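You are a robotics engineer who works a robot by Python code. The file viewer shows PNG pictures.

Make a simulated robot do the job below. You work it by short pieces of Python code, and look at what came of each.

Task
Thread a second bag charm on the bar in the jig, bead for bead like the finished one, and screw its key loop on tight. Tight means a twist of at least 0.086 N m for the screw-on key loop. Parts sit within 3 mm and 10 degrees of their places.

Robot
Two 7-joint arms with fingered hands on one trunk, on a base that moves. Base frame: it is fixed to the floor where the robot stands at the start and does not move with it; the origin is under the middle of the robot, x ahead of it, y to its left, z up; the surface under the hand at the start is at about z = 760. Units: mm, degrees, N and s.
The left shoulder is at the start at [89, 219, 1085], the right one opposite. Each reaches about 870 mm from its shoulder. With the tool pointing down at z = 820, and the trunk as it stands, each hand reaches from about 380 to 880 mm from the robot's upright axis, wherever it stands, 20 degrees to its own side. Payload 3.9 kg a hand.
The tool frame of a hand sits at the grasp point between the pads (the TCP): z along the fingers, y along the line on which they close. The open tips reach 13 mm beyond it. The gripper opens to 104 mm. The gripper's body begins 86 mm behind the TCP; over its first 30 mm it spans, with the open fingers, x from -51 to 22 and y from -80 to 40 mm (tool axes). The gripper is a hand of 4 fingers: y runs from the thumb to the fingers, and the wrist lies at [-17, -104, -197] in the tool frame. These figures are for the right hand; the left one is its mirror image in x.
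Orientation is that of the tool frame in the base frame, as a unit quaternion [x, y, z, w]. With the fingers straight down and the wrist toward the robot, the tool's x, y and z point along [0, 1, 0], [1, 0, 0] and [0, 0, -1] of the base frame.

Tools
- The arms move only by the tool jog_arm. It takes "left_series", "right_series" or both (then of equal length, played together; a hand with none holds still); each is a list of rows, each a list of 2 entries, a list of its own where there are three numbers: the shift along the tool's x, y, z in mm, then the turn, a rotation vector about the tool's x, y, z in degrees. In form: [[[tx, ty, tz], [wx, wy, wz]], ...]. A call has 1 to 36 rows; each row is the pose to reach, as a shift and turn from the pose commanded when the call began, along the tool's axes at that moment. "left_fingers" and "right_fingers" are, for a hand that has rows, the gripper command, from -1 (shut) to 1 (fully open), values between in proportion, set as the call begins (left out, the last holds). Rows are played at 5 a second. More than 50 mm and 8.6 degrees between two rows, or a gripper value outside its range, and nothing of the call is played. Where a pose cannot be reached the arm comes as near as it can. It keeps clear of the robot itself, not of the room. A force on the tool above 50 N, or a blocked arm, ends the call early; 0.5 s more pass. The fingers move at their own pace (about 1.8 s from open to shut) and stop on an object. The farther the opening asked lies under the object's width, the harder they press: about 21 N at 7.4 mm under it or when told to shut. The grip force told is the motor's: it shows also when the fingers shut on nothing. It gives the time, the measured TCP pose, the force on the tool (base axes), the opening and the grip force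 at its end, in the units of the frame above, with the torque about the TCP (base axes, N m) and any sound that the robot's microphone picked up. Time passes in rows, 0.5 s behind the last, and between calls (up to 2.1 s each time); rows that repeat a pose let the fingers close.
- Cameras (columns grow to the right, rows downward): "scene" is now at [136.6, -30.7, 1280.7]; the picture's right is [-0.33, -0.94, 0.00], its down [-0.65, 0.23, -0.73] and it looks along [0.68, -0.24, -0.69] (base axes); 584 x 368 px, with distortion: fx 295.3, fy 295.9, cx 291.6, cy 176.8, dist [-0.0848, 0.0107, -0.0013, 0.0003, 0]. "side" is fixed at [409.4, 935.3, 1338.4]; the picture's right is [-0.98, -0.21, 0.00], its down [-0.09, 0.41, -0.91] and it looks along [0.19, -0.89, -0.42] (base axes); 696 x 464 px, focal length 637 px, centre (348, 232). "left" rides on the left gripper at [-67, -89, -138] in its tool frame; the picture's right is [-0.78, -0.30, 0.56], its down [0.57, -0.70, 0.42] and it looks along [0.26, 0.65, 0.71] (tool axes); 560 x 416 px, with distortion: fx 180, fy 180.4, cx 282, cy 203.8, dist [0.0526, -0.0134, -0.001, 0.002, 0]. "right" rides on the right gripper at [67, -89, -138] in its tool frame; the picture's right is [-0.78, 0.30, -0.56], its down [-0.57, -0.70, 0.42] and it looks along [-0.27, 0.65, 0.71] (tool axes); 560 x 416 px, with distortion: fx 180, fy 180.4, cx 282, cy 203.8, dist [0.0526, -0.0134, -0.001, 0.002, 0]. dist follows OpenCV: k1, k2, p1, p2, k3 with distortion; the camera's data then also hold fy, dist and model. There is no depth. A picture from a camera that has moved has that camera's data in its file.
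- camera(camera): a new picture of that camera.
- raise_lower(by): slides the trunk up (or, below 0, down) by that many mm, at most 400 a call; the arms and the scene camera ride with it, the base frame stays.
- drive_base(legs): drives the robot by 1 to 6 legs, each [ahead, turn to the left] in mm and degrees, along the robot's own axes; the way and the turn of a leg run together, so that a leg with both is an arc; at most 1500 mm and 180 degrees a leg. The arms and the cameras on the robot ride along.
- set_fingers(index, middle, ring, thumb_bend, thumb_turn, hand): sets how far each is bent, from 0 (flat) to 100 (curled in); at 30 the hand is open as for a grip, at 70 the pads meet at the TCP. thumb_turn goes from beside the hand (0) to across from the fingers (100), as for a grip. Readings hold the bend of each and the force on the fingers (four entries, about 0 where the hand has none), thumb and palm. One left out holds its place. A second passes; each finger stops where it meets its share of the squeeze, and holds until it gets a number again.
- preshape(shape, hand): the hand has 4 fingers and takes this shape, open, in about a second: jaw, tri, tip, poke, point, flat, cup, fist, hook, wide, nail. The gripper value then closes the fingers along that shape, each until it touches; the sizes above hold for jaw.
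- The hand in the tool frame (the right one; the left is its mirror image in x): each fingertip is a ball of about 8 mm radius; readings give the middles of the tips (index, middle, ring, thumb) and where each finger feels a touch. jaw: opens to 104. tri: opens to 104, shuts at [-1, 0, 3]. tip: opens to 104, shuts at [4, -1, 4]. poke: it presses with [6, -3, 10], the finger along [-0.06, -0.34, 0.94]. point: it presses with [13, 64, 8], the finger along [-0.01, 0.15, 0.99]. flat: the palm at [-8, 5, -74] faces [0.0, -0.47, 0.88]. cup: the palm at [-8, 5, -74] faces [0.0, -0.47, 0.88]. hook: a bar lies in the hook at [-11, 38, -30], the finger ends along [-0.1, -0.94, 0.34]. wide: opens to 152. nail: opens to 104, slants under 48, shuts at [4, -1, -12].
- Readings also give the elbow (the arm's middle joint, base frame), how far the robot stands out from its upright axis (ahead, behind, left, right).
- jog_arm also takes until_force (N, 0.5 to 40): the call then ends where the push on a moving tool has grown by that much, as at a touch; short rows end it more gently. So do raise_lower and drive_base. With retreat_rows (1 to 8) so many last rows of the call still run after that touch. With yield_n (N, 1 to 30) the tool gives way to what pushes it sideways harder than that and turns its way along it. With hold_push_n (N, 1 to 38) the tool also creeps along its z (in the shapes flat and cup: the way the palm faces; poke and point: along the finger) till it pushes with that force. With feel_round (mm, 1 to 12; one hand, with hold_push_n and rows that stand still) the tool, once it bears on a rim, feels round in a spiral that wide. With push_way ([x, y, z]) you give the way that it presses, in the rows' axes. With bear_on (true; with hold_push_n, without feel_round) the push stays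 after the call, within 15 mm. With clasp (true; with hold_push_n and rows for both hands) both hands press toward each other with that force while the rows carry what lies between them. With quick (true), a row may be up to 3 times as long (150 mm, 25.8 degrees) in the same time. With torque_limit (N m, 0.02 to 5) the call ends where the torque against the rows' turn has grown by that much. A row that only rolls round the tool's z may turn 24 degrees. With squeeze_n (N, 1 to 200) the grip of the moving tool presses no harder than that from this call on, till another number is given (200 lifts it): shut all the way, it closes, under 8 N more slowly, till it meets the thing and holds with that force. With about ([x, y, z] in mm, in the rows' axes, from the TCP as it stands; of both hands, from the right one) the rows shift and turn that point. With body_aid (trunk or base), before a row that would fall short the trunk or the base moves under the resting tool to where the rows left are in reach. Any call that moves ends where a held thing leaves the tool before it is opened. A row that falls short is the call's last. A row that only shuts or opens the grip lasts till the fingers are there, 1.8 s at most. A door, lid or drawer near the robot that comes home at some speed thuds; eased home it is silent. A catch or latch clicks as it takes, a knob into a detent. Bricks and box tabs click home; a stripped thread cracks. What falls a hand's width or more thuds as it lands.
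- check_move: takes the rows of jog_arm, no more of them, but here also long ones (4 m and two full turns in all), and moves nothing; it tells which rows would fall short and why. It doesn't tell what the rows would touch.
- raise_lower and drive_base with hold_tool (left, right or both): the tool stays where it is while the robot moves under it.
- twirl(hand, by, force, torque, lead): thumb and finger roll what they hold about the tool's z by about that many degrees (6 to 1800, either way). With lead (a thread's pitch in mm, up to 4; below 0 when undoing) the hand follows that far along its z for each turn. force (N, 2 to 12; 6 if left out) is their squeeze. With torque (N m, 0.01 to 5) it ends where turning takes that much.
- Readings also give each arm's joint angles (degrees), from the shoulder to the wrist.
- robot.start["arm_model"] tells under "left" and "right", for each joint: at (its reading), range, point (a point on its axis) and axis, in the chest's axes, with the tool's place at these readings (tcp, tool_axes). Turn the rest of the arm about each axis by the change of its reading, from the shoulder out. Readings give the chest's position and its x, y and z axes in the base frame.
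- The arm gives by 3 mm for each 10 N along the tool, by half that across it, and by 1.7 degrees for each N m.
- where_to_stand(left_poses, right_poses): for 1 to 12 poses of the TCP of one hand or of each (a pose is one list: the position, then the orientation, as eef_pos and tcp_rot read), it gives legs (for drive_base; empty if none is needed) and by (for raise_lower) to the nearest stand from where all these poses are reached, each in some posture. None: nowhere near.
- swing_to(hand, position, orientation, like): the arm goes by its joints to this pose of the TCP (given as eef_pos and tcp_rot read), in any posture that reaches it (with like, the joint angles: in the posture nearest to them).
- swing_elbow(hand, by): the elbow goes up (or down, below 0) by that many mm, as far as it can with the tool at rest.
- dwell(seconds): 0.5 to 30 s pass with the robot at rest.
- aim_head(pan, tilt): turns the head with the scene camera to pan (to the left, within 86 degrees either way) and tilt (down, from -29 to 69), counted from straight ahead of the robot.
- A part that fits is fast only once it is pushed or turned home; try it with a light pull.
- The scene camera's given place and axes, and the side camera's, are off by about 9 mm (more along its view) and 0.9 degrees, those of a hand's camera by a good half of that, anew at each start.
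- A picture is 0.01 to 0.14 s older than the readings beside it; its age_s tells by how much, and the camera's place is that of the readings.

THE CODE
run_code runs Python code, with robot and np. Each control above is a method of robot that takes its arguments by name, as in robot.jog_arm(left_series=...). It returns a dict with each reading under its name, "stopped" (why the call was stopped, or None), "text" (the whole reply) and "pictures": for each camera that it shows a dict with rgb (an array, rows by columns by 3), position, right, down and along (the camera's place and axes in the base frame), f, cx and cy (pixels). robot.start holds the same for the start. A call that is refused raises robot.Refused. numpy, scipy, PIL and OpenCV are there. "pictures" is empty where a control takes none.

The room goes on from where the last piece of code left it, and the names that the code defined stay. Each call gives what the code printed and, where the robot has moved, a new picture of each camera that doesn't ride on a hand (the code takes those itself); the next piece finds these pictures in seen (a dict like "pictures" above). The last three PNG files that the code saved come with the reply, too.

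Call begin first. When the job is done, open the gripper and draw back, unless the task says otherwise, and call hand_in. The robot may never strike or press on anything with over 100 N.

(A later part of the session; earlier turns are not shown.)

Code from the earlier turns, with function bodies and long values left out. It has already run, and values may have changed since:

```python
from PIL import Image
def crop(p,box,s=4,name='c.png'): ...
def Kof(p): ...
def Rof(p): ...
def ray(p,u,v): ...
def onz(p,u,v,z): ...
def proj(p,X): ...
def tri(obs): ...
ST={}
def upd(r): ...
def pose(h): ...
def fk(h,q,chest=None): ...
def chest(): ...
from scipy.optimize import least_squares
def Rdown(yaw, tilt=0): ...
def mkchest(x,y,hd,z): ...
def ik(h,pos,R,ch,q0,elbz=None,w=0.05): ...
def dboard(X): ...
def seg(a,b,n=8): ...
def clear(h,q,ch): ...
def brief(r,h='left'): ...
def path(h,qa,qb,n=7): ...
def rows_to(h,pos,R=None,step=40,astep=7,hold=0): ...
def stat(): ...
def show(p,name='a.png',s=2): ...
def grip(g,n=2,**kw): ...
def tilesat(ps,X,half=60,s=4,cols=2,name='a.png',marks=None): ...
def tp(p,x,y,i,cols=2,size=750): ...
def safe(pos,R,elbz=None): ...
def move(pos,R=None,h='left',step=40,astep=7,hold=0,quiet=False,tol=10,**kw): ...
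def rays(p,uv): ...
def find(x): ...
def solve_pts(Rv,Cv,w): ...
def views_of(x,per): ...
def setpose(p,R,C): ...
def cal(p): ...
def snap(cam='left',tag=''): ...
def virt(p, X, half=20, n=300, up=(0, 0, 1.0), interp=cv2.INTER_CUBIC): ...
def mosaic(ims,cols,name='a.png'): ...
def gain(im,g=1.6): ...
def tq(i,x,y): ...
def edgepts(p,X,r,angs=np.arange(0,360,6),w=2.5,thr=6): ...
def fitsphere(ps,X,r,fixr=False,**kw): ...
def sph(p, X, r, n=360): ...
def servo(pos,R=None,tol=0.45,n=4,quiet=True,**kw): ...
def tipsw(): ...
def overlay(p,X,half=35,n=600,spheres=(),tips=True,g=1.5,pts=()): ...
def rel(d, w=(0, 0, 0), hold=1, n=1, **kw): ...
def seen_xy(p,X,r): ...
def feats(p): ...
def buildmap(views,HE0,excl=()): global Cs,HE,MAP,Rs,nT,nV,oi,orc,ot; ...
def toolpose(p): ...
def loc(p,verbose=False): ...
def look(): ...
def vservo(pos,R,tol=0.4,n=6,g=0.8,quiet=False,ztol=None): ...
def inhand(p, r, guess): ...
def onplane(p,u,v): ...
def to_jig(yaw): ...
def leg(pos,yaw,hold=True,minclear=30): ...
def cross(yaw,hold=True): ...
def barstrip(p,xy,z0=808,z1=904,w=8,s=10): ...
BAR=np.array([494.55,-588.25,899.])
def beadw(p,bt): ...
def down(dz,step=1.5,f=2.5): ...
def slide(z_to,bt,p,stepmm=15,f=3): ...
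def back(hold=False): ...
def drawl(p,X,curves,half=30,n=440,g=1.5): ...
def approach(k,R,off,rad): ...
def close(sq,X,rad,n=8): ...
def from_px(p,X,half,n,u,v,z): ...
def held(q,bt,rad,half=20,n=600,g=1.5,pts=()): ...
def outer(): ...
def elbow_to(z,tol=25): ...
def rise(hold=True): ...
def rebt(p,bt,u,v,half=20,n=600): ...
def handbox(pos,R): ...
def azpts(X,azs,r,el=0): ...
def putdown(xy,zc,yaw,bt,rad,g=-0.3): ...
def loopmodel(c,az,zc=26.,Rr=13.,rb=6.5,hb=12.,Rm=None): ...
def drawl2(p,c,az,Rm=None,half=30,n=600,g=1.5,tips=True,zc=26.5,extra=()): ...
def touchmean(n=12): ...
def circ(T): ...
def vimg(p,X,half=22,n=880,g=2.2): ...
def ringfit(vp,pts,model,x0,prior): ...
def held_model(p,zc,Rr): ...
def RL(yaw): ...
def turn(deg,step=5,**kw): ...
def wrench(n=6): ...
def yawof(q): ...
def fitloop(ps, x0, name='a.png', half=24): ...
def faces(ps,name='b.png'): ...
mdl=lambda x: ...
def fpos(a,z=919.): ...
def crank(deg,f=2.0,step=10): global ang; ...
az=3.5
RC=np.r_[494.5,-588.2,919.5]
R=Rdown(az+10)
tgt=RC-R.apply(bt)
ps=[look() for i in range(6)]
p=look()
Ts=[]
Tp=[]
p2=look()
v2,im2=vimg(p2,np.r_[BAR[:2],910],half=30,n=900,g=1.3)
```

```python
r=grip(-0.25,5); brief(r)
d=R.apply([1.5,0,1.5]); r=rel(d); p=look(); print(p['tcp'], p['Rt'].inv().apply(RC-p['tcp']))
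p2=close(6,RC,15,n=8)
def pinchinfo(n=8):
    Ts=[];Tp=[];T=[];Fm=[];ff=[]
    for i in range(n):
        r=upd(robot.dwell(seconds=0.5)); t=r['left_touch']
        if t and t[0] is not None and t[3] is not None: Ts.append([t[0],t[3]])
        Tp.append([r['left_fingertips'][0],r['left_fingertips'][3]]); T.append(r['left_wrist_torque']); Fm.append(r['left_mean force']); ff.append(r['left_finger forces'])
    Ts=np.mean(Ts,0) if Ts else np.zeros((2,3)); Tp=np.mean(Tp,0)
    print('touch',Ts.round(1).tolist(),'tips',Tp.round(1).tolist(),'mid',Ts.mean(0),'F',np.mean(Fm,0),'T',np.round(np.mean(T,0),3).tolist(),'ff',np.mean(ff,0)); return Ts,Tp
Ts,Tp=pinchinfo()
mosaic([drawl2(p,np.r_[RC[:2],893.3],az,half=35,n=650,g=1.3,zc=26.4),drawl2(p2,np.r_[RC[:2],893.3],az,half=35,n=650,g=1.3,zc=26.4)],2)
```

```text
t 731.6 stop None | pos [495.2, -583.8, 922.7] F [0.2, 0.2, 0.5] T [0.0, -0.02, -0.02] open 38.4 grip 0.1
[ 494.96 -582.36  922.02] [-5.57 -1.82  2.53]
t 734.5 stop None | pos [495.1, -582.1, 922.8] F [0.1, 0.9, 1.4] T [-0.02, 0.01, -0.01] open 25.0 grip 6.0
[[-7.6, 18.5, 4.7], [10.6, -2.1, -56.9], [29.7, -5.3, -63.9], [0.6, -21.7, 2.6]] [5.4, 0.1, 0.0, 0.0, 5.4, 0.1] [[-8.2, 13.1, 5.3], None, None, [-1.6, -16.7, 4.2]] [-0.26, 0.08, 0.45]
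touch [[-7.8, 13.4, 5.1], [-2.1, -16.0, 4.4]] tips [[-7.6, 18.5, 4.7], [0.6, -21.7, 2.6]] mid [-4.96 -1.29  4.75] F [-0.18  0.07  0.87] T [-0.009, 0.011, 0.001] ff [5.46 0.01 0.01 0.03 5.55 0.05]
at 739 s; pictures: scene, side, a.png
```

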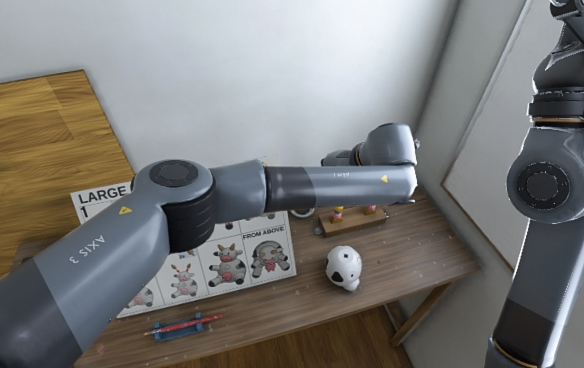

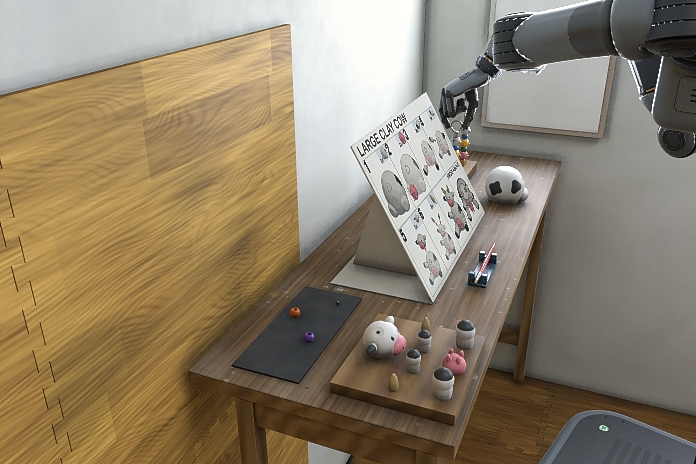

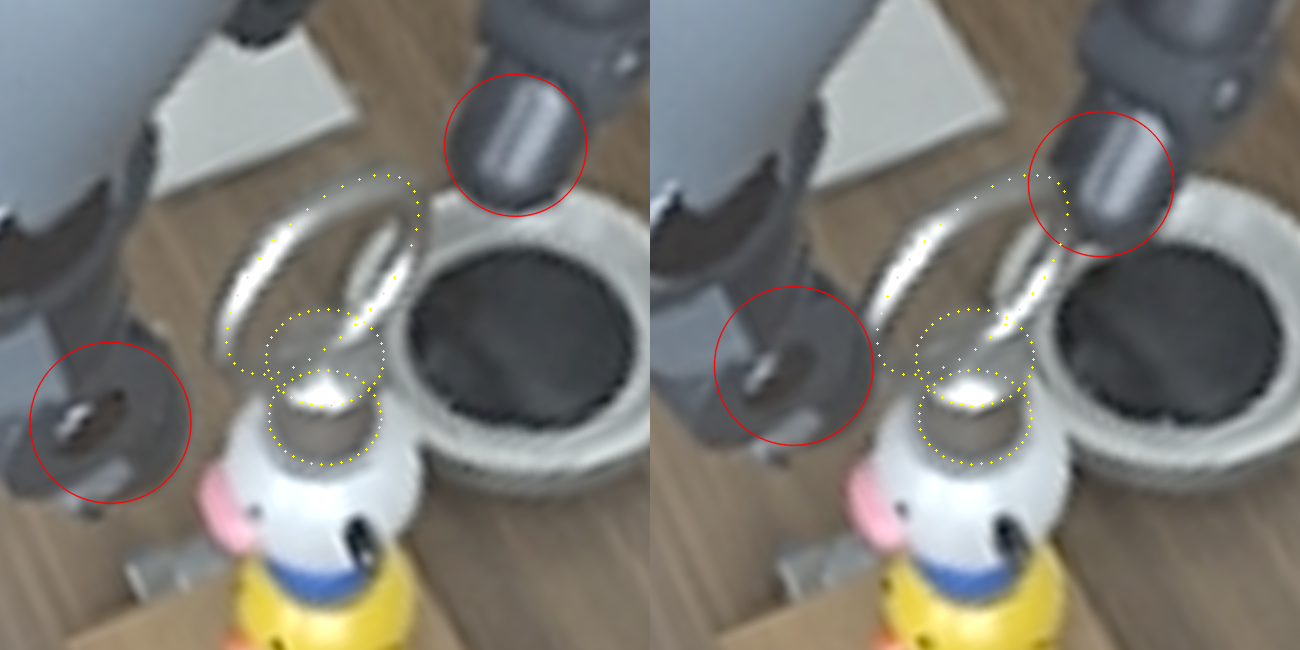

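```python
lt=np.array([-5.3,-1.5,4.0])
r=turn(-30,step=4,torque_limit=0.07)
Ts,Tp=pinchinfo(6)
p=look(); c=beadw(p,lt); print(p['nin'],c,yawof(p))
mosaic([drawl2(p,np.r_[RC[:2],893.3],yawof(p)-10.5,half=45,n=750,g=1.3,zc=26.4)],1)
```

```text
yaw -16.7 t 740.5 stop None | pos [496.2, -582.1, 922.4] F [0.9, 0.4, 1.8] T [0.0, 0.02, 0.03] open 23.6 grip 6.4
["left joints allow a turn about the tool's z of: [120.0, -50.0]"]
touch [[-7.9, 14.0, 3.9], [-2.8, -16.0, 4.1]] tips [[-7.6, 18.5, 4.7], [0.6, -21.7, 2.6]] mid [-5.35 -1.01  4.02] F [ 0.12 -0.01  2.21] T [-0.007, 0.012, 0.033] ff [5.77 0.05 0.02 0.03 5.57 0.03]
97 [ 493.71 -586.88  918.06] -16.609886879663893
at 744 s; pictures: scene, side, a.png
```

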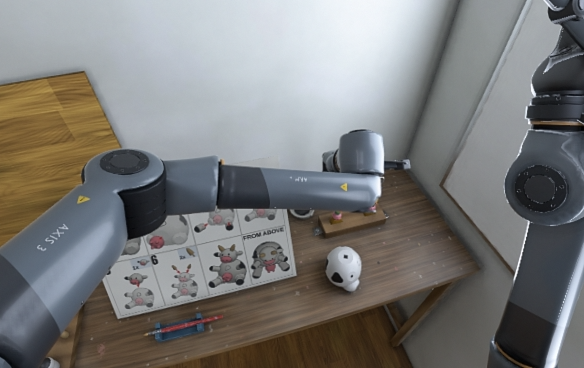

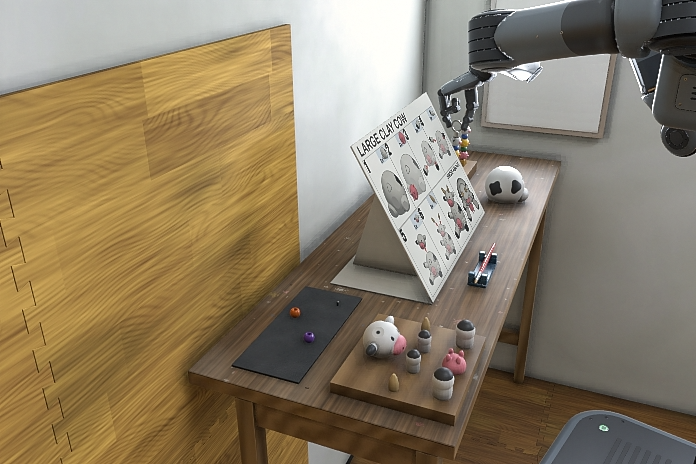

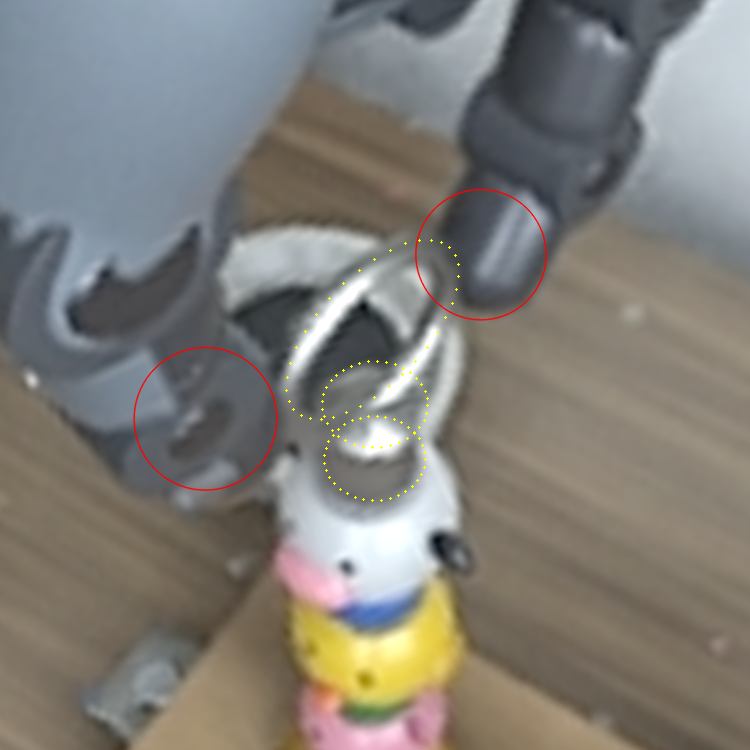

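```python
def stroke(deg,lim=0.06,n=5,show=True):
    r=turn(deg,step=4,torque_limit=lim)
    pinchinfo(n)
    p=look(); c=beadw(p,lt); print('nin',p['nin'],'axis err',c-RC,'yaw',round(yawof(p),1))
    return p,c,r
r=rel([0.6,-1.0,0.2])
p1,c,r=stroke(-32)
ims=[drawl2(p1,np.r_[RC[:2],893.3],yawof(p1)-10.5,half=45,n=650,g=1.3,zc=26.4)]
if not r['stopped']:
    e=(RC-c)*[1,1,0]
    if np.linalg.norm(e)>0.8: rel(e*0.7)
    p2,c,r=stroke(-32)
    ims.append(drawl2(p2,np.r_[RC[:2],893.3],yawof(p2)-10.5,half=45,n=650,g=1.3,zc=26.4))
mosaic(ims,2); stat()
```

```text
yaw -48.5 t 746.6 stop stopped in row 8 (left hand): the held thing left the tool; the commanded pose is now the measured one | pos [501.3, -587.1, 921.8] F [1.3, -1.0, -0.9] T [0.02, -0.05, 0.02] open 16.5 grip 4.9
["left joints allow a turn about the tool's z of: [80.0, -80.0]", 'stopped in row 8 (left hand): the held thing left the tool; the commanded pose is now the measured one']
touch [[-9.2, 1.8, 3.3], [-8.8, -9.1, -4.3]] tips [[-7.4, 8.2, 3.6], [-0.3, -8.9, 1.4]] mid [-9.03 -3.63 -0.48] F [ 2.06 -0.86  0.51] T [-0.014, 0.01, 0.0] ff [2.36 0.06 0.06 0.04 0.64 0.02]
nin 75 axis err [ 1.42 -1.44 -1.46] yaw -48.5
q [79.4, 22.9, -88.1, 84.1, 46.6, -55.2, 70.8] elb [440.7, -151.7, 1186.3] chest z 1221.2 {'upper': 165, 'fore': 92, 'wrist': 84, 'cam': 167, 'hand': 60}
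at 749 s; pictures: scene, side, a.png
```

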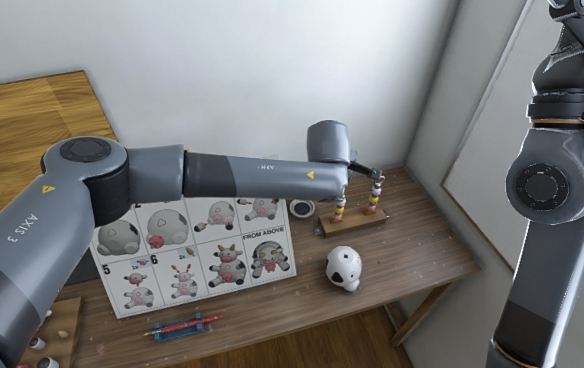

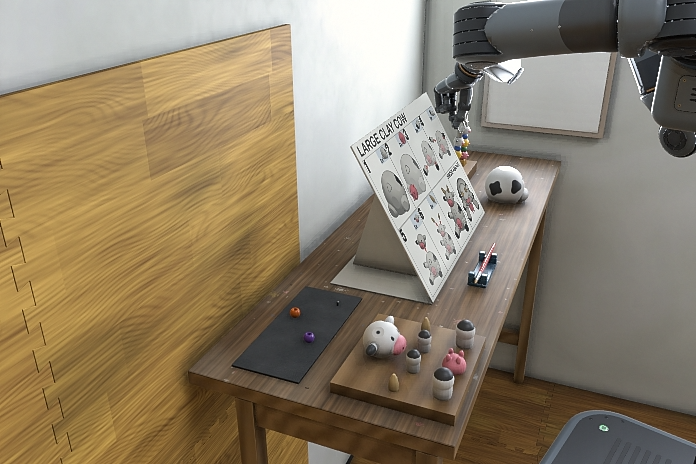

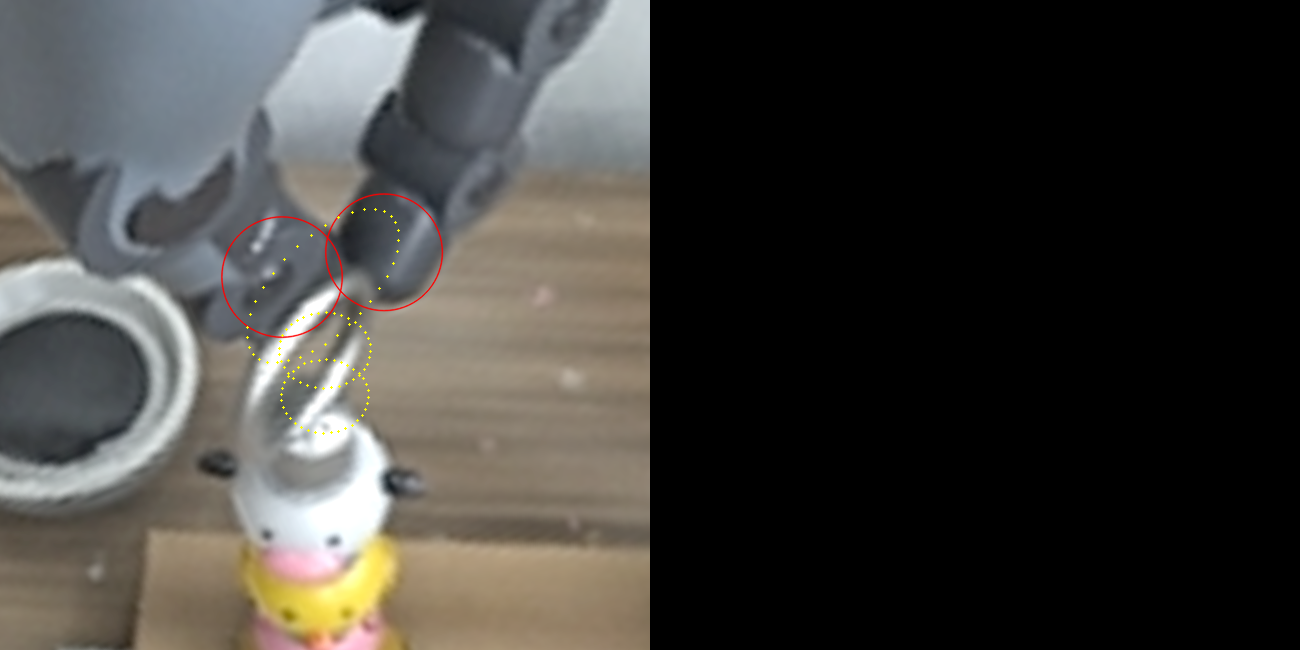

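```python
ims=[]
for g in (-0.8,-0.6,-0.4,-0.15):
    r=grip(g,3); brief(r); print(r['left_fingertips'][0],r['left_fingertips'][3],r['left_finger forces'],r.get('left_touch'))
    p=look(); ims.append(drawl2(p,np.r_[RC[:2],893.3],-45,half=60,n=600,g=1.3,zc=26.4))
mosaic(ims,2)
```

```text
t 750.3 stop None | pos [500.9, -586.6, 921.8] F [1.0, -0.1, -0.9] T [-0.02, -0.04, -0.05] open 11.1 grip 0.1
[-7.8, 13.5, 4.0] [0.2, -15.9, 3.4] [0.1, 0.0, 0.0, 0.1, 0.8, 0.1] [None, None, None, [-7.8, -17.9, -5.3]]
t 751.6 stop None | pos [500.8, -586.7, 922.0] F [0.4, 0.7, -0.5] T [-0.03, -0.04, 0.0] open 20.8 grip 0.0
[-7.9, 17.4, 3.9] [-0.2, -19.5, 3.7] [0.0, 0.0, 0.0, 0.0, 0.3, 0.0] None
t 752.7 stop None | pos [500.8, -586.7, 922.0] F [0.5, -0.1, 0.1] T [-0.01, -0.01, 0.02] open 28.5 grip 0.0
[-8.2, 22.7, 4.9] [0.4, -24.9, 2.8] [0.1, 0.0, 0.0, 0.0, 0.1, 0.0] None
t 753.9 stop None | pos [500.8, -586.7, 922.0] F [0.1, -0.7, -0.6] T [-0.02, 0.02, 0.0] open 41.6 grip 0.1
[-8.9, 29.5, 5.2] [-0.1, -31.5, 3.2] [0.0, 0.1, 0.0, 0.1, 0.0, 0.0] None
at 754 s; pictures: scene, side, a.png
```

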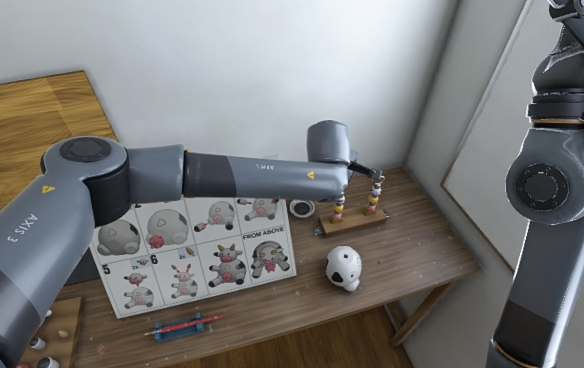

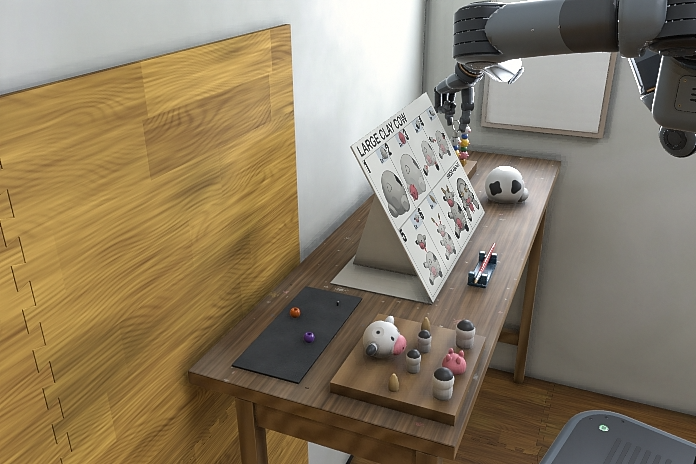

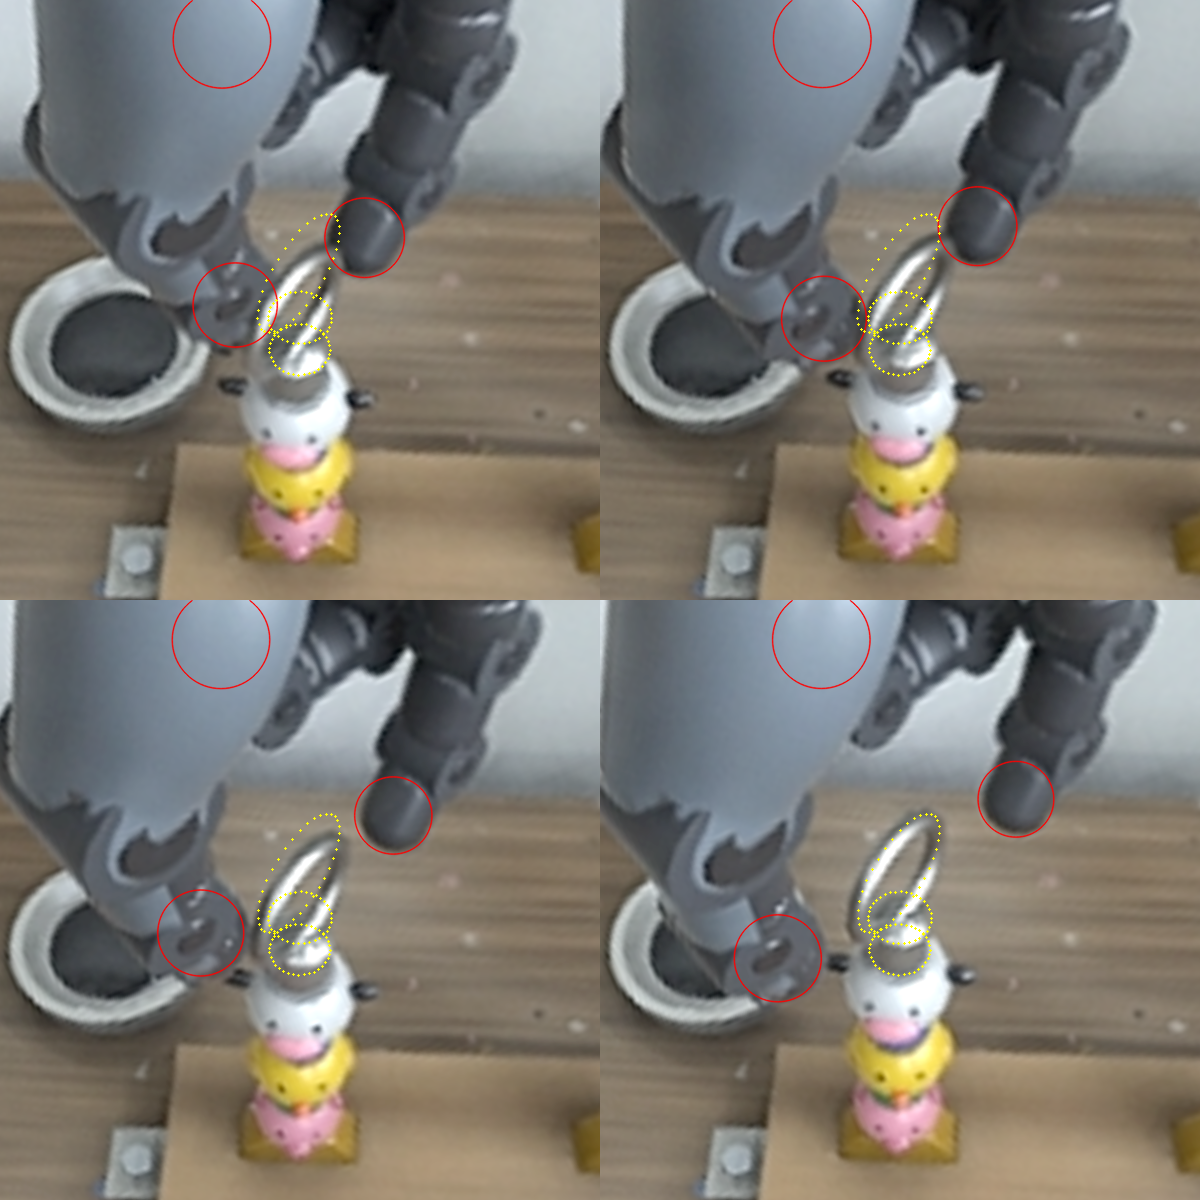

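```python
r=rel([0,0,38],n=5,until_force=2); brief(r)
pA=look(); print(pA['nin'])
lt=np.array([-4.0,-1.0,4.0])
r=turn(35,step=6)
pB=look(); print(pB['nin'])
v1,im1=vimg(pA,np.r_[BAR[:2],912],half=28,n=700,g=1.1)
v2,im2=vimg(pB,np.r_[BAR[:2],912],half=28,n=700,g=1.1)
mosaic([im1,im2],2)
```

```text
t 755.9 stop None | pos [500.5, -586.5, 960.2] F [-0.3, -0.8, -0.4] T [0.02, 0.0, -0.03] open 41.6 grip 0.0
99
yaw -13.4 t 757.4 stop None | pos [499.5, -585.3, 959.0] F [0.0, -0.1, 0.8] T [-0.02, 0.01, 0.0] open 41.6 grip 0.0
["left joints allow a turn about the tool's z of: [120.0, -50.0]"]
129
at 757 s; pictures: scene, side, a.png
```

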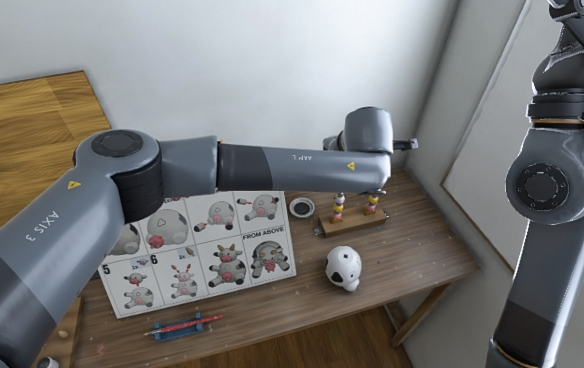

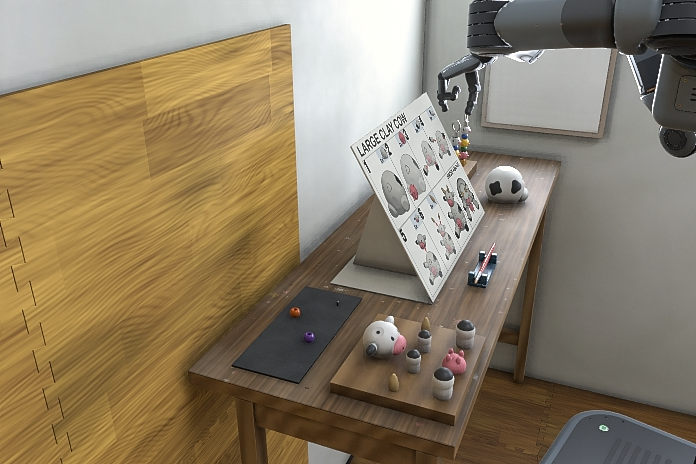

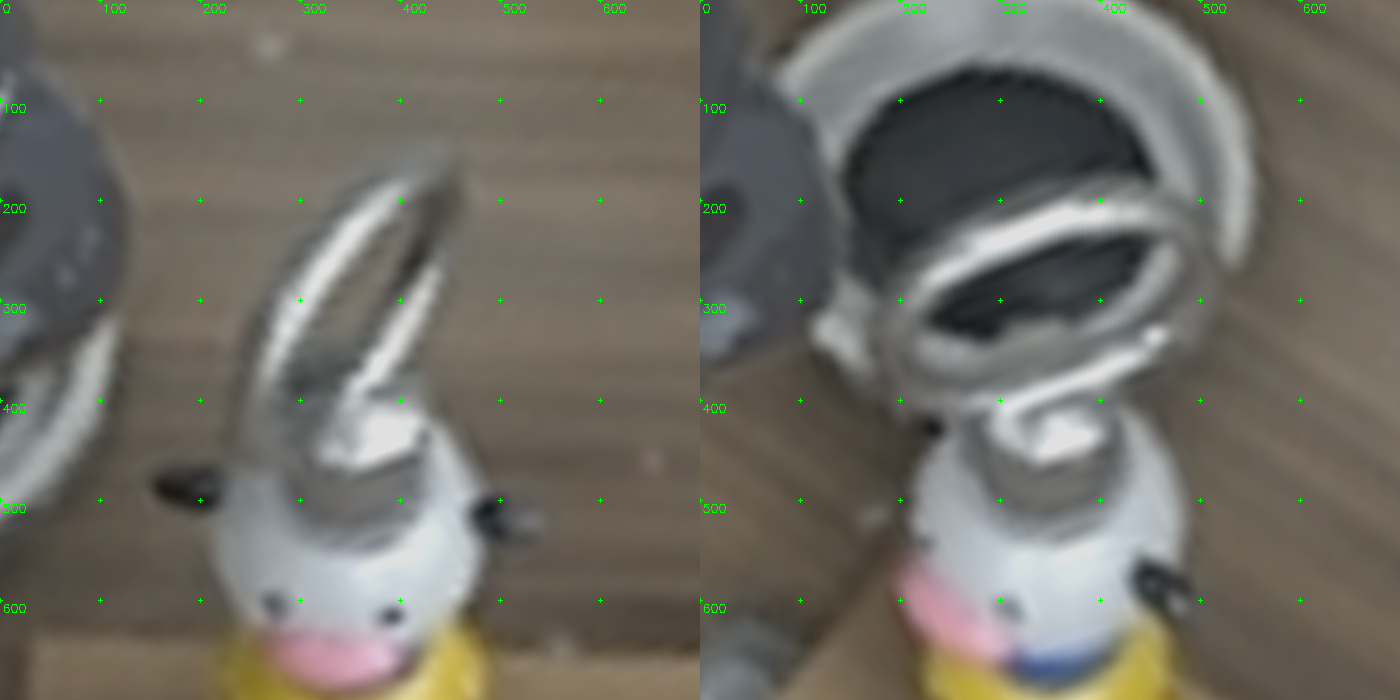

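```python
def ringfit2(views,x0,prior=np.array([1,1,3,20.])):
    t=np.radians(np.arange(0,360,1.))
    def f(x):
        d=np.array([np.cos(np.radians(x[3])),np.sin(np.radians(x[3])),0])
        ring=x[:3]+np.array([0,0,26.4])+12.75*(np.cos(t)[:,None]*d+np.sin(t)[:,None]*np.array([0,0,1.]))
        out=[]
        for vp,pts in views:
            pts=np.array(pts,float); uv=proj(vp,ring); j=np.linalg.norm(pts[:,None]-uv[None],axis=2).argmin(1); tg=uv[(j+1)%360]-uv[j-1]; tg/=np.linalg.norm(tg,axis=1,keepdims=True)
            e=pts-uv[j]; out.append((e[:,0]*tg[:,1]-e[:,1]*tg[:,0])/6)
        return np.r_[np.concatenate(out),(x-x0)/prior]
    s=least_squares(f,x0); print(s.x,np.sqrt(np.diag(np.linalg.inv(s.jac.T@s.jac))),'rms',np.sqrt((s.fun**2).mean())); return s.x
pts1=[(262,430),(268,360),(295,295),(345,228),(400,180),(438,170),(437,250),(405,320),(360,385)]
pts2=[(195,340),(235,280),(310,237),(385,212),(460,208),(497,255),(470,310),(400,355),(320,385),(230,392)]
x=ringfit2([(v1,pts1),(v2,pts2)],np.r_[BAR[:2],893,-42])
mosaic([drawl2(pA,x[:3],x[3],half=28,g=1.2,zc=26.4),drawl2(pB,x[:3],x[3],half=28,g=1.2,zc=26.4)],2)
```

```text
[ 493.84 -588.45  893.39  -42.85] [0.42 0.18 0.7  0.98] rms 0.7960854695615447
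at 757 s; pictures: a.png
```

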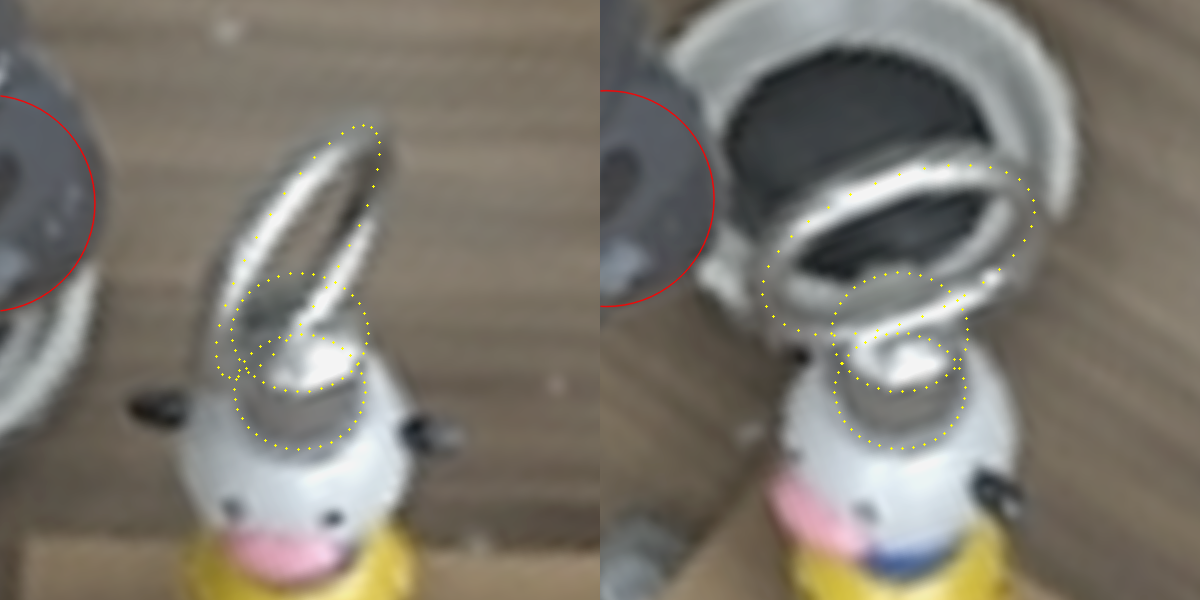

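```python
RC=np.r_[494.3,-588.35,919.4]; az=-43
lt=np.array([-4.3,-1.0,3.7])
p=vservo(RC+[0,0,34]-Rdown(-13.5).apply(lt),Rdown(-13.5),tol=0.4,ztol=2)
r=turn(33.5,step=6)
r=grip(-0.35,3)
r=rel([0,0,-26],n=7,until_force=2); brief(r)
R=Rdown(20); p=vservo(RC-R.apply(lt),R,tol=0.6,ztol=0.7,n=4)
print(p['tips'],p['Rt'].inv().apply(RC-p['tcp']))
ims=[drawl2(p,np.r_[RC[:2],893.2],az,half=40,n=600,g=1.3,zc=26.4)]
r=grip(-0.7,4,squeeze_n=10); brief(r); print(r['left_fingertips'],r['left_finger forces'])
p=look(); ims.append(drawl2(p,np.r_[RC[:2],893.2],az,half=40,n=600,g=1.3,zc=26.4))
mosaic(ims,2); stat()
```

```text
vservo 2 nin 127 err [ 0.08 -0.11 -0.17] [-0.05 -0.11  0.04] F [0.0, 0.0, 0.4] ff [0.1, 0.0, 0.0, 0.0, 0.1, 0.0]
yaw 19.8 t 760.3 stop None | pos [491.5, -585.1, 957.7] F [0.6, 0.4, 0.2] T [-0.02, 0.0, 0.0] open 41.6 grip 0.1
["left joints allow a turn about the tool's z of: [160.0, -10.0]"]
t 763.1 stop None | pos [493.4, -585.3, 930.3] F [-0.2, 0.0, 0.3] T [-0.02, 0.02, -0.02] open 35.5 grip 0.1
vservo 3 nin 30 err [ 0.52 -0.24  0.24] [ 0.33  0.18 -0.3 ] F [-0.1, 0.1, -0.5] ff [0.0, 0.0, 0.1, 0.0, 0.1, 0.1]
[[ -9.5  24.    3.1]
 [ 10.8  -3.8 -46.1]
 [ 30.1  -6.9 -54. ]
 [ -0.4 -25.    1.9]] [-4.68 -0.63  3.49]
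t 767.1 stop None | pos [494.5, -585.1, 922.3] F [-1.1, -0.9, 0.3] T [0.0, 0.02, -0.01] open 13.8 grip 0.0
[[-8.0, 15.2, 4.9], [10.8, -3.8, -46.1], [30.1, -6.9, -54.0], [0.0, -15.2, 2.4]] [0.0, 0.0, 0.0, 0.0, 0.1, 0.0]
q [87.5, -1.6, -90.9, 57.0, 60.8, -92.3, 125.0] elb [367.6, -259.2, 1191.7] chest z 1221.8 {'upper': 211, 'fore': 154, 'wrist': 121, 'cam': 228, 'hand': 66}
at 767 s; pictures: scene, side, a.png
```

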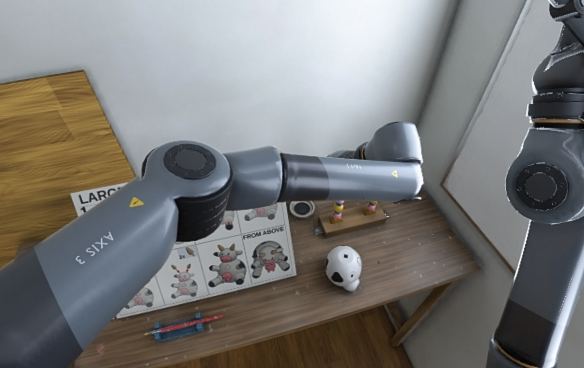

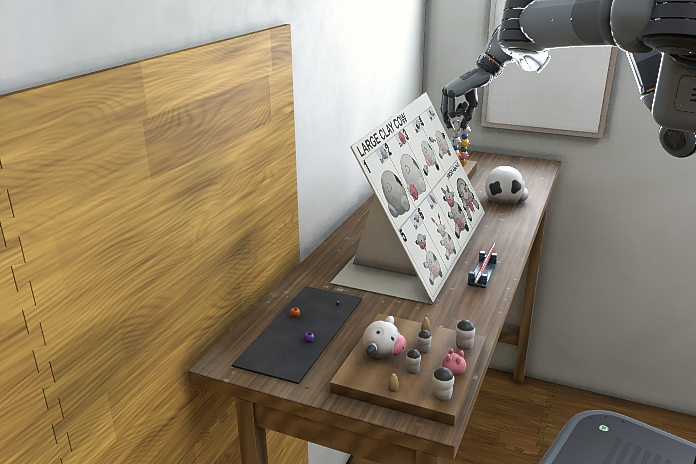

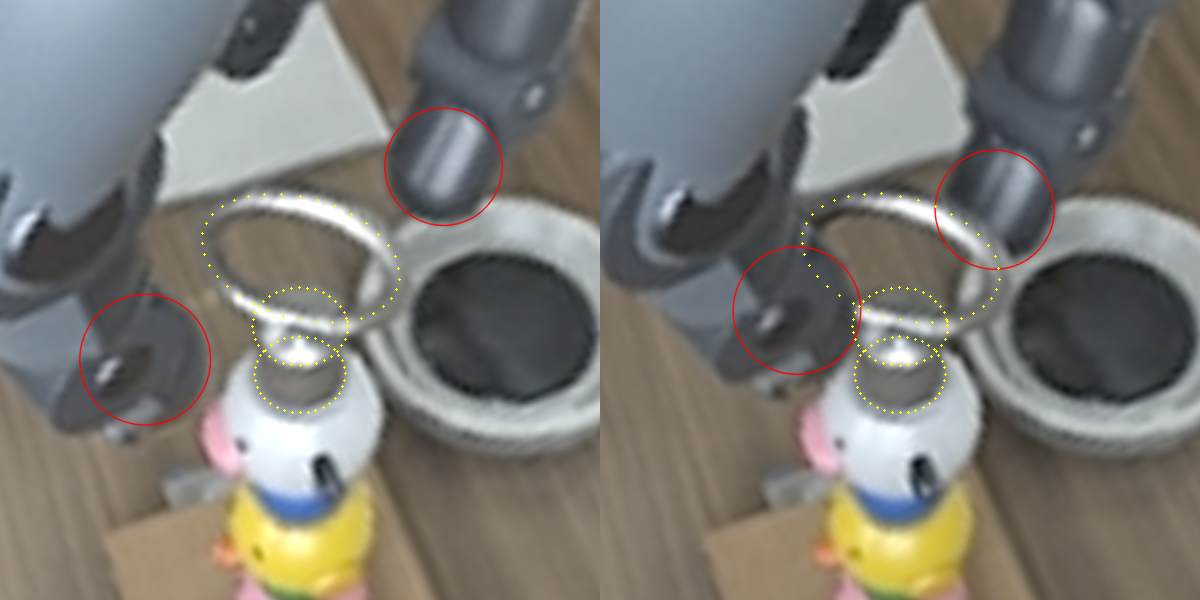

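```python
r=grip(-0.82,5,squeeze_n=10); brief(r); print(r['left_fingertips'],r['left_finger forces'])
pinchinfo(4)
p=look(); ims=[drawl2(p,np.r_[RC[:2],893.2],az,half=40,n=600,g=1.3,zc=26.4)]
lt=np.array([-4.3,-0.7,3.7])
p1,c,r=stroke(-15,lim=0.07)
ims.append(drawl2(p1,np.r_[RC[:2],893.2],yawof(p1)-62,half=40,n=600,g=1.3,zc=26.4))
mosaic(ims,2)
```

```text
t 768.8 stop None | pos [494.4, -585.1, 922.4] F [-0.8, -0.2, 0.0] T [-0.01, 0.03, -0.02] open 5.6 grip 0.1
[[-5.8, 7.9, 2.5], [10.5, -2.8, -52.7], [30.0, -6.6, -61.3], [0.1, -8.6, 0.9]] [0.0, 0.0, 0.1, 0.1, 0.1, 0.0]
Traceback (most recent call last):
  File "code120", line 3, in <module>
    pinchinfo(4)
    ~~~~~~~~~^^^
  File "code113", line 8, in pinchinfo
    r=upd(robot.dwell(seconds=0.5)); t=r['left_touch']
                                       ~^^^^^^^^^^^^^^
KeyError: 'left_touch'
at 769 s; pictures: scene, side
```

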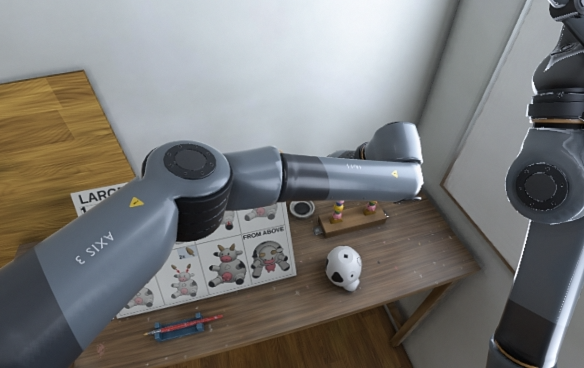

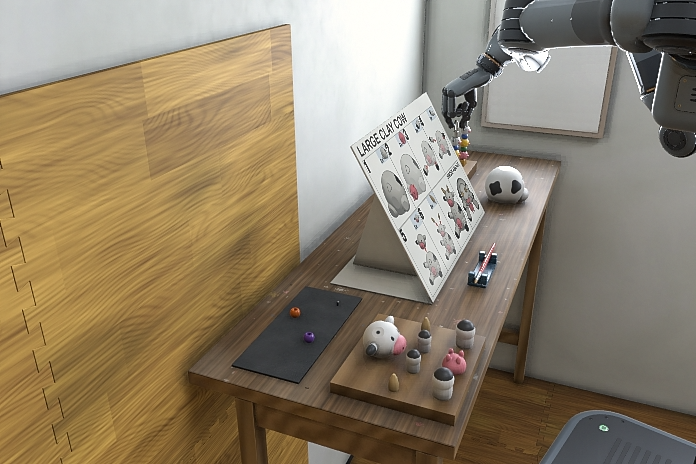

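```python
def pinchinfo(n=8):
    Ti=[];Tt=[];Tp=[];T=[];Fm=[];ff=[]
    for i in range(n):
        r=upd(robot.dwell(seconds=0.5)); t=r.get('left_touch')
        if t and t[0] is not None: Ti.append(t[0])
        if t and t[3] is not None: Tt.append(t[3])
        Tp.append([r['left_fingertips'][0],r['left_fingertips'][3]]); T.append(r['left_wrist_torque']); Fm.append(r['left_mean force']); ff.append(r['left_finger forces'])
    Tp=np.mean(Tp,0); m=lambda a:np.mean(a,0).round(1).tolist() if a else None
    print('touch',m(Ti),m(Tt),'tips',Tp.round(1).tolist(),'F',np.mean(Fm,0),'T',np.round(np.mean(T,0),3).tolist(),'ff',np.mean(ff,0)); return np.mean(T,0),np.mean(Fm,0)
pinchinfo(4)
p=look(); v,im=vimg(p,np.r_[BAR[:2],912],half=35,n=700,g=1.3)
mosaic([drawl2(p,np.r_[RC[:2],893.2],az,half=35,n=700,g=1.3,zc=26.4),im],2)
```

```text
touch None None tips [[-8.2, 11.0, 3.8], [0.5, -12.5, 2.9]] F [ 0.15 -0.06  0.04] T [-0.002, 0.0, 0.018] ff [0.   0.03 0.03 0.03 0.   0.03]
at 771 s; pictures: scene, side, a.png
```

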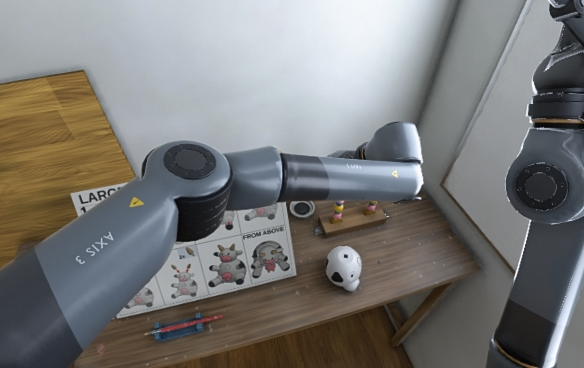

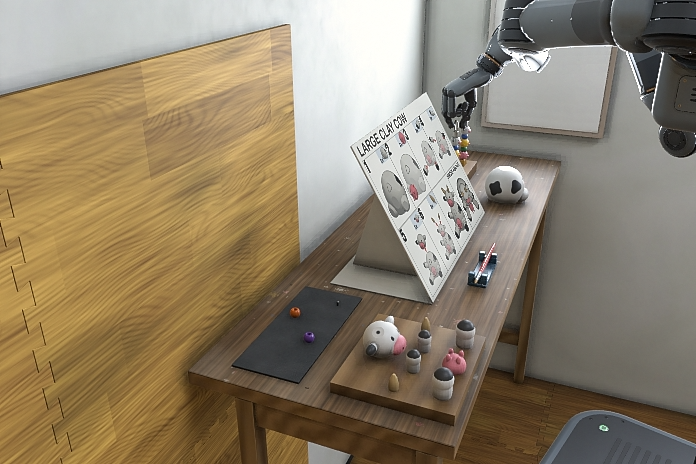

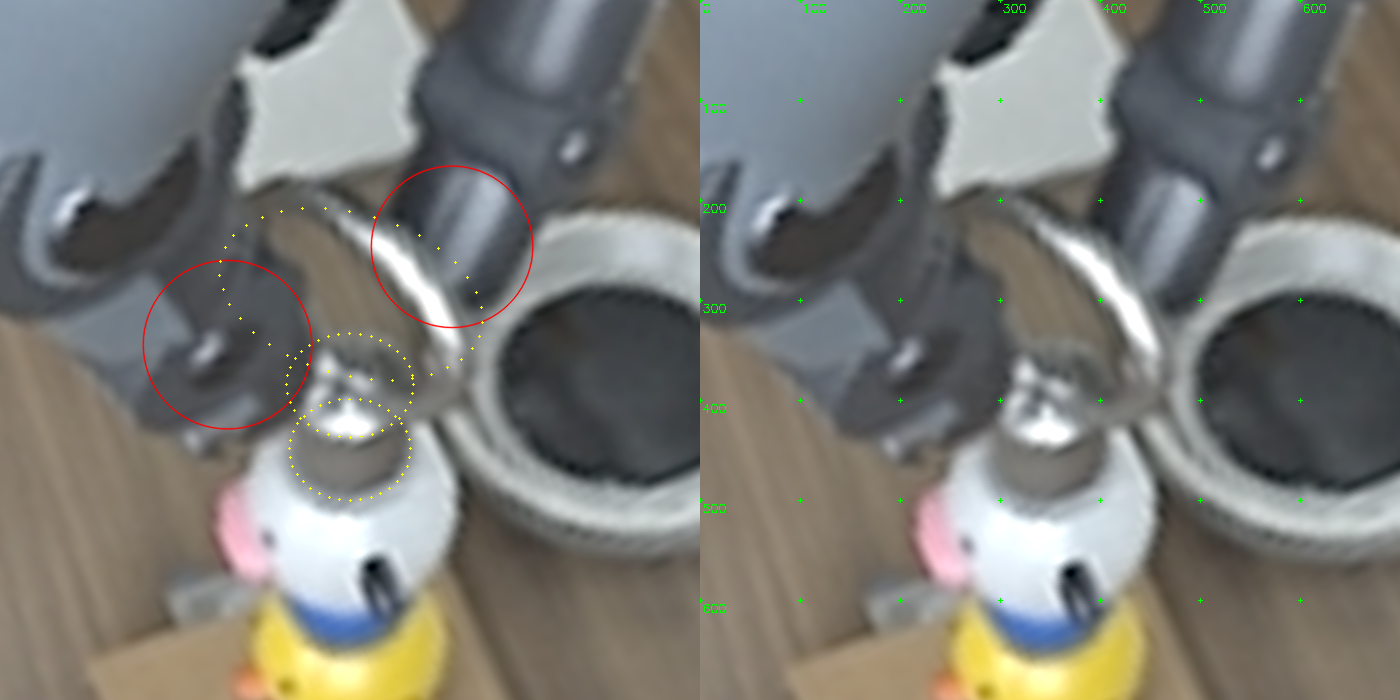

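```python
lt=np.array([-4.3,-0.7,3.7])
p1,c,r=stroke(-32,lim=0.07)
v,im=vimg(p1,np.r_[BAR[:2],912],half=35,n=700,g=1.3)
mosaic([drawl2(p1,np.r_[RC[:2],893.2],yawof(p1)-64,half=35,n=700,g=1.3,zc=26.4),im],2)
```

```text
yaw 20.0 t 772.0 stop stopped in row 2 (left hand): the held thing left the tool; the commanded pose is now the measured one | pos [492.3, -583.9, 922.6] F [0.1, 0.7, 0.2] T [0.03, 0.01, 0.01] open 8.6 grip 0.0
["left joints allow a turn about the tool's z of: [100.0, -10.0]", 'stopped in row 2 (left hand): the held thing left the tool; the commanded pose is now the measured one']
touch None None tips [[-8.2, 11.0, 3.8], [0.5, -12.5, 2.9]] F [-0.11 -0.14  0.06] T [0.0, -0.004, -0.004] ff [0.06 0.02 0.02 0.04 0.   0.04]
nin 40 axis err [-0.45  0.02 -0.29] yaw 20.0
at 775 s; pictures: scene, side, a.png
```

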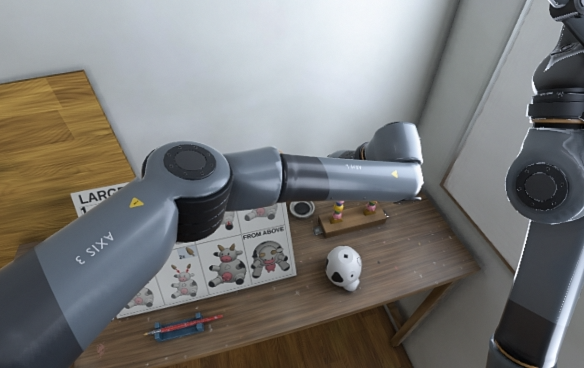

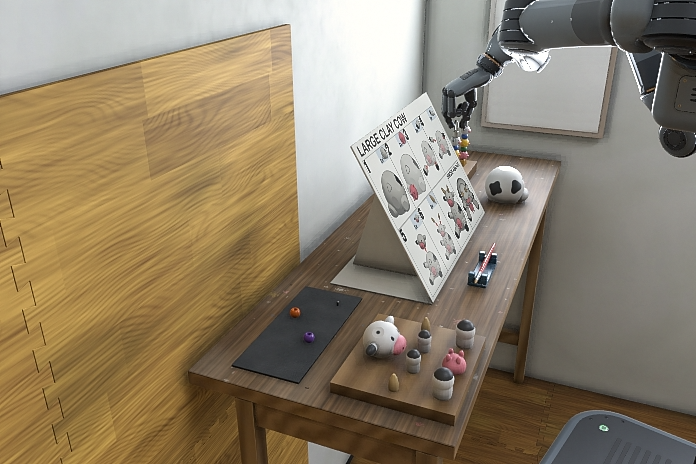

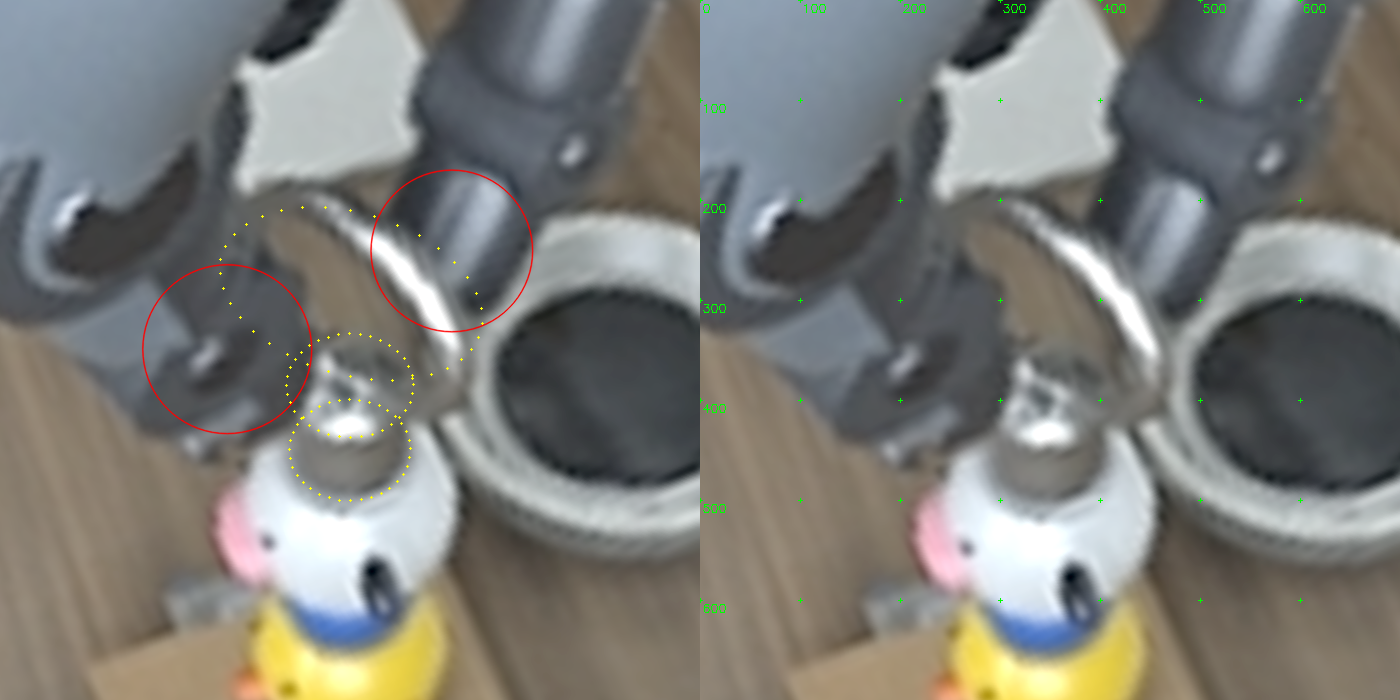

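```python
p1,c,r=stroke(-36,lim=0.07)
v,im=vimg(p1,np.r_[BAR[:2],912],half=35,n=700,g=1.3)
mosaic([drawl2(p1,np.r_[RC[:2],893.2],yawof(p1)-64,half=35,n=700,g=1.3,zc=26.4),im],2); stat()
```

```text
yaw -15.7 t 776.7 stop None | pos [496.1, -584.7, 923.8] F [-0.1, -0.4, -0.9] T [0.0, -0.01, 0.01] open 9.3 grip 0.0
["left joints allow a turn about the tool's z of: [70.0, -50.0]"]
touch [-12.9, 7.0, 2.8] [4.7, -6.9, 2.2] tips [[-8.1, 11.7, 3.8], [0.0, -13.5, 2.9]] F [ 0.14  0.19 -0.18] T [-0.008, -0.012, 0.008] ff [0.56 0.   0.02 0.04 0.54 0.04]
nin 97 axis err [-0.42 -0.16  0.69] yaw -15.7
q [87.3, 14.7, -94.6, 79.5, 51.4, -73.2, 104.5] elb [418.1, -197.9, 1210.3] chest z 1220.2 {'upper': 192, 'fore': 131, 'wrist': 104, 'cam': 207, 'hand': 92}
at 779 s; pictures: scene, side, a.png
```

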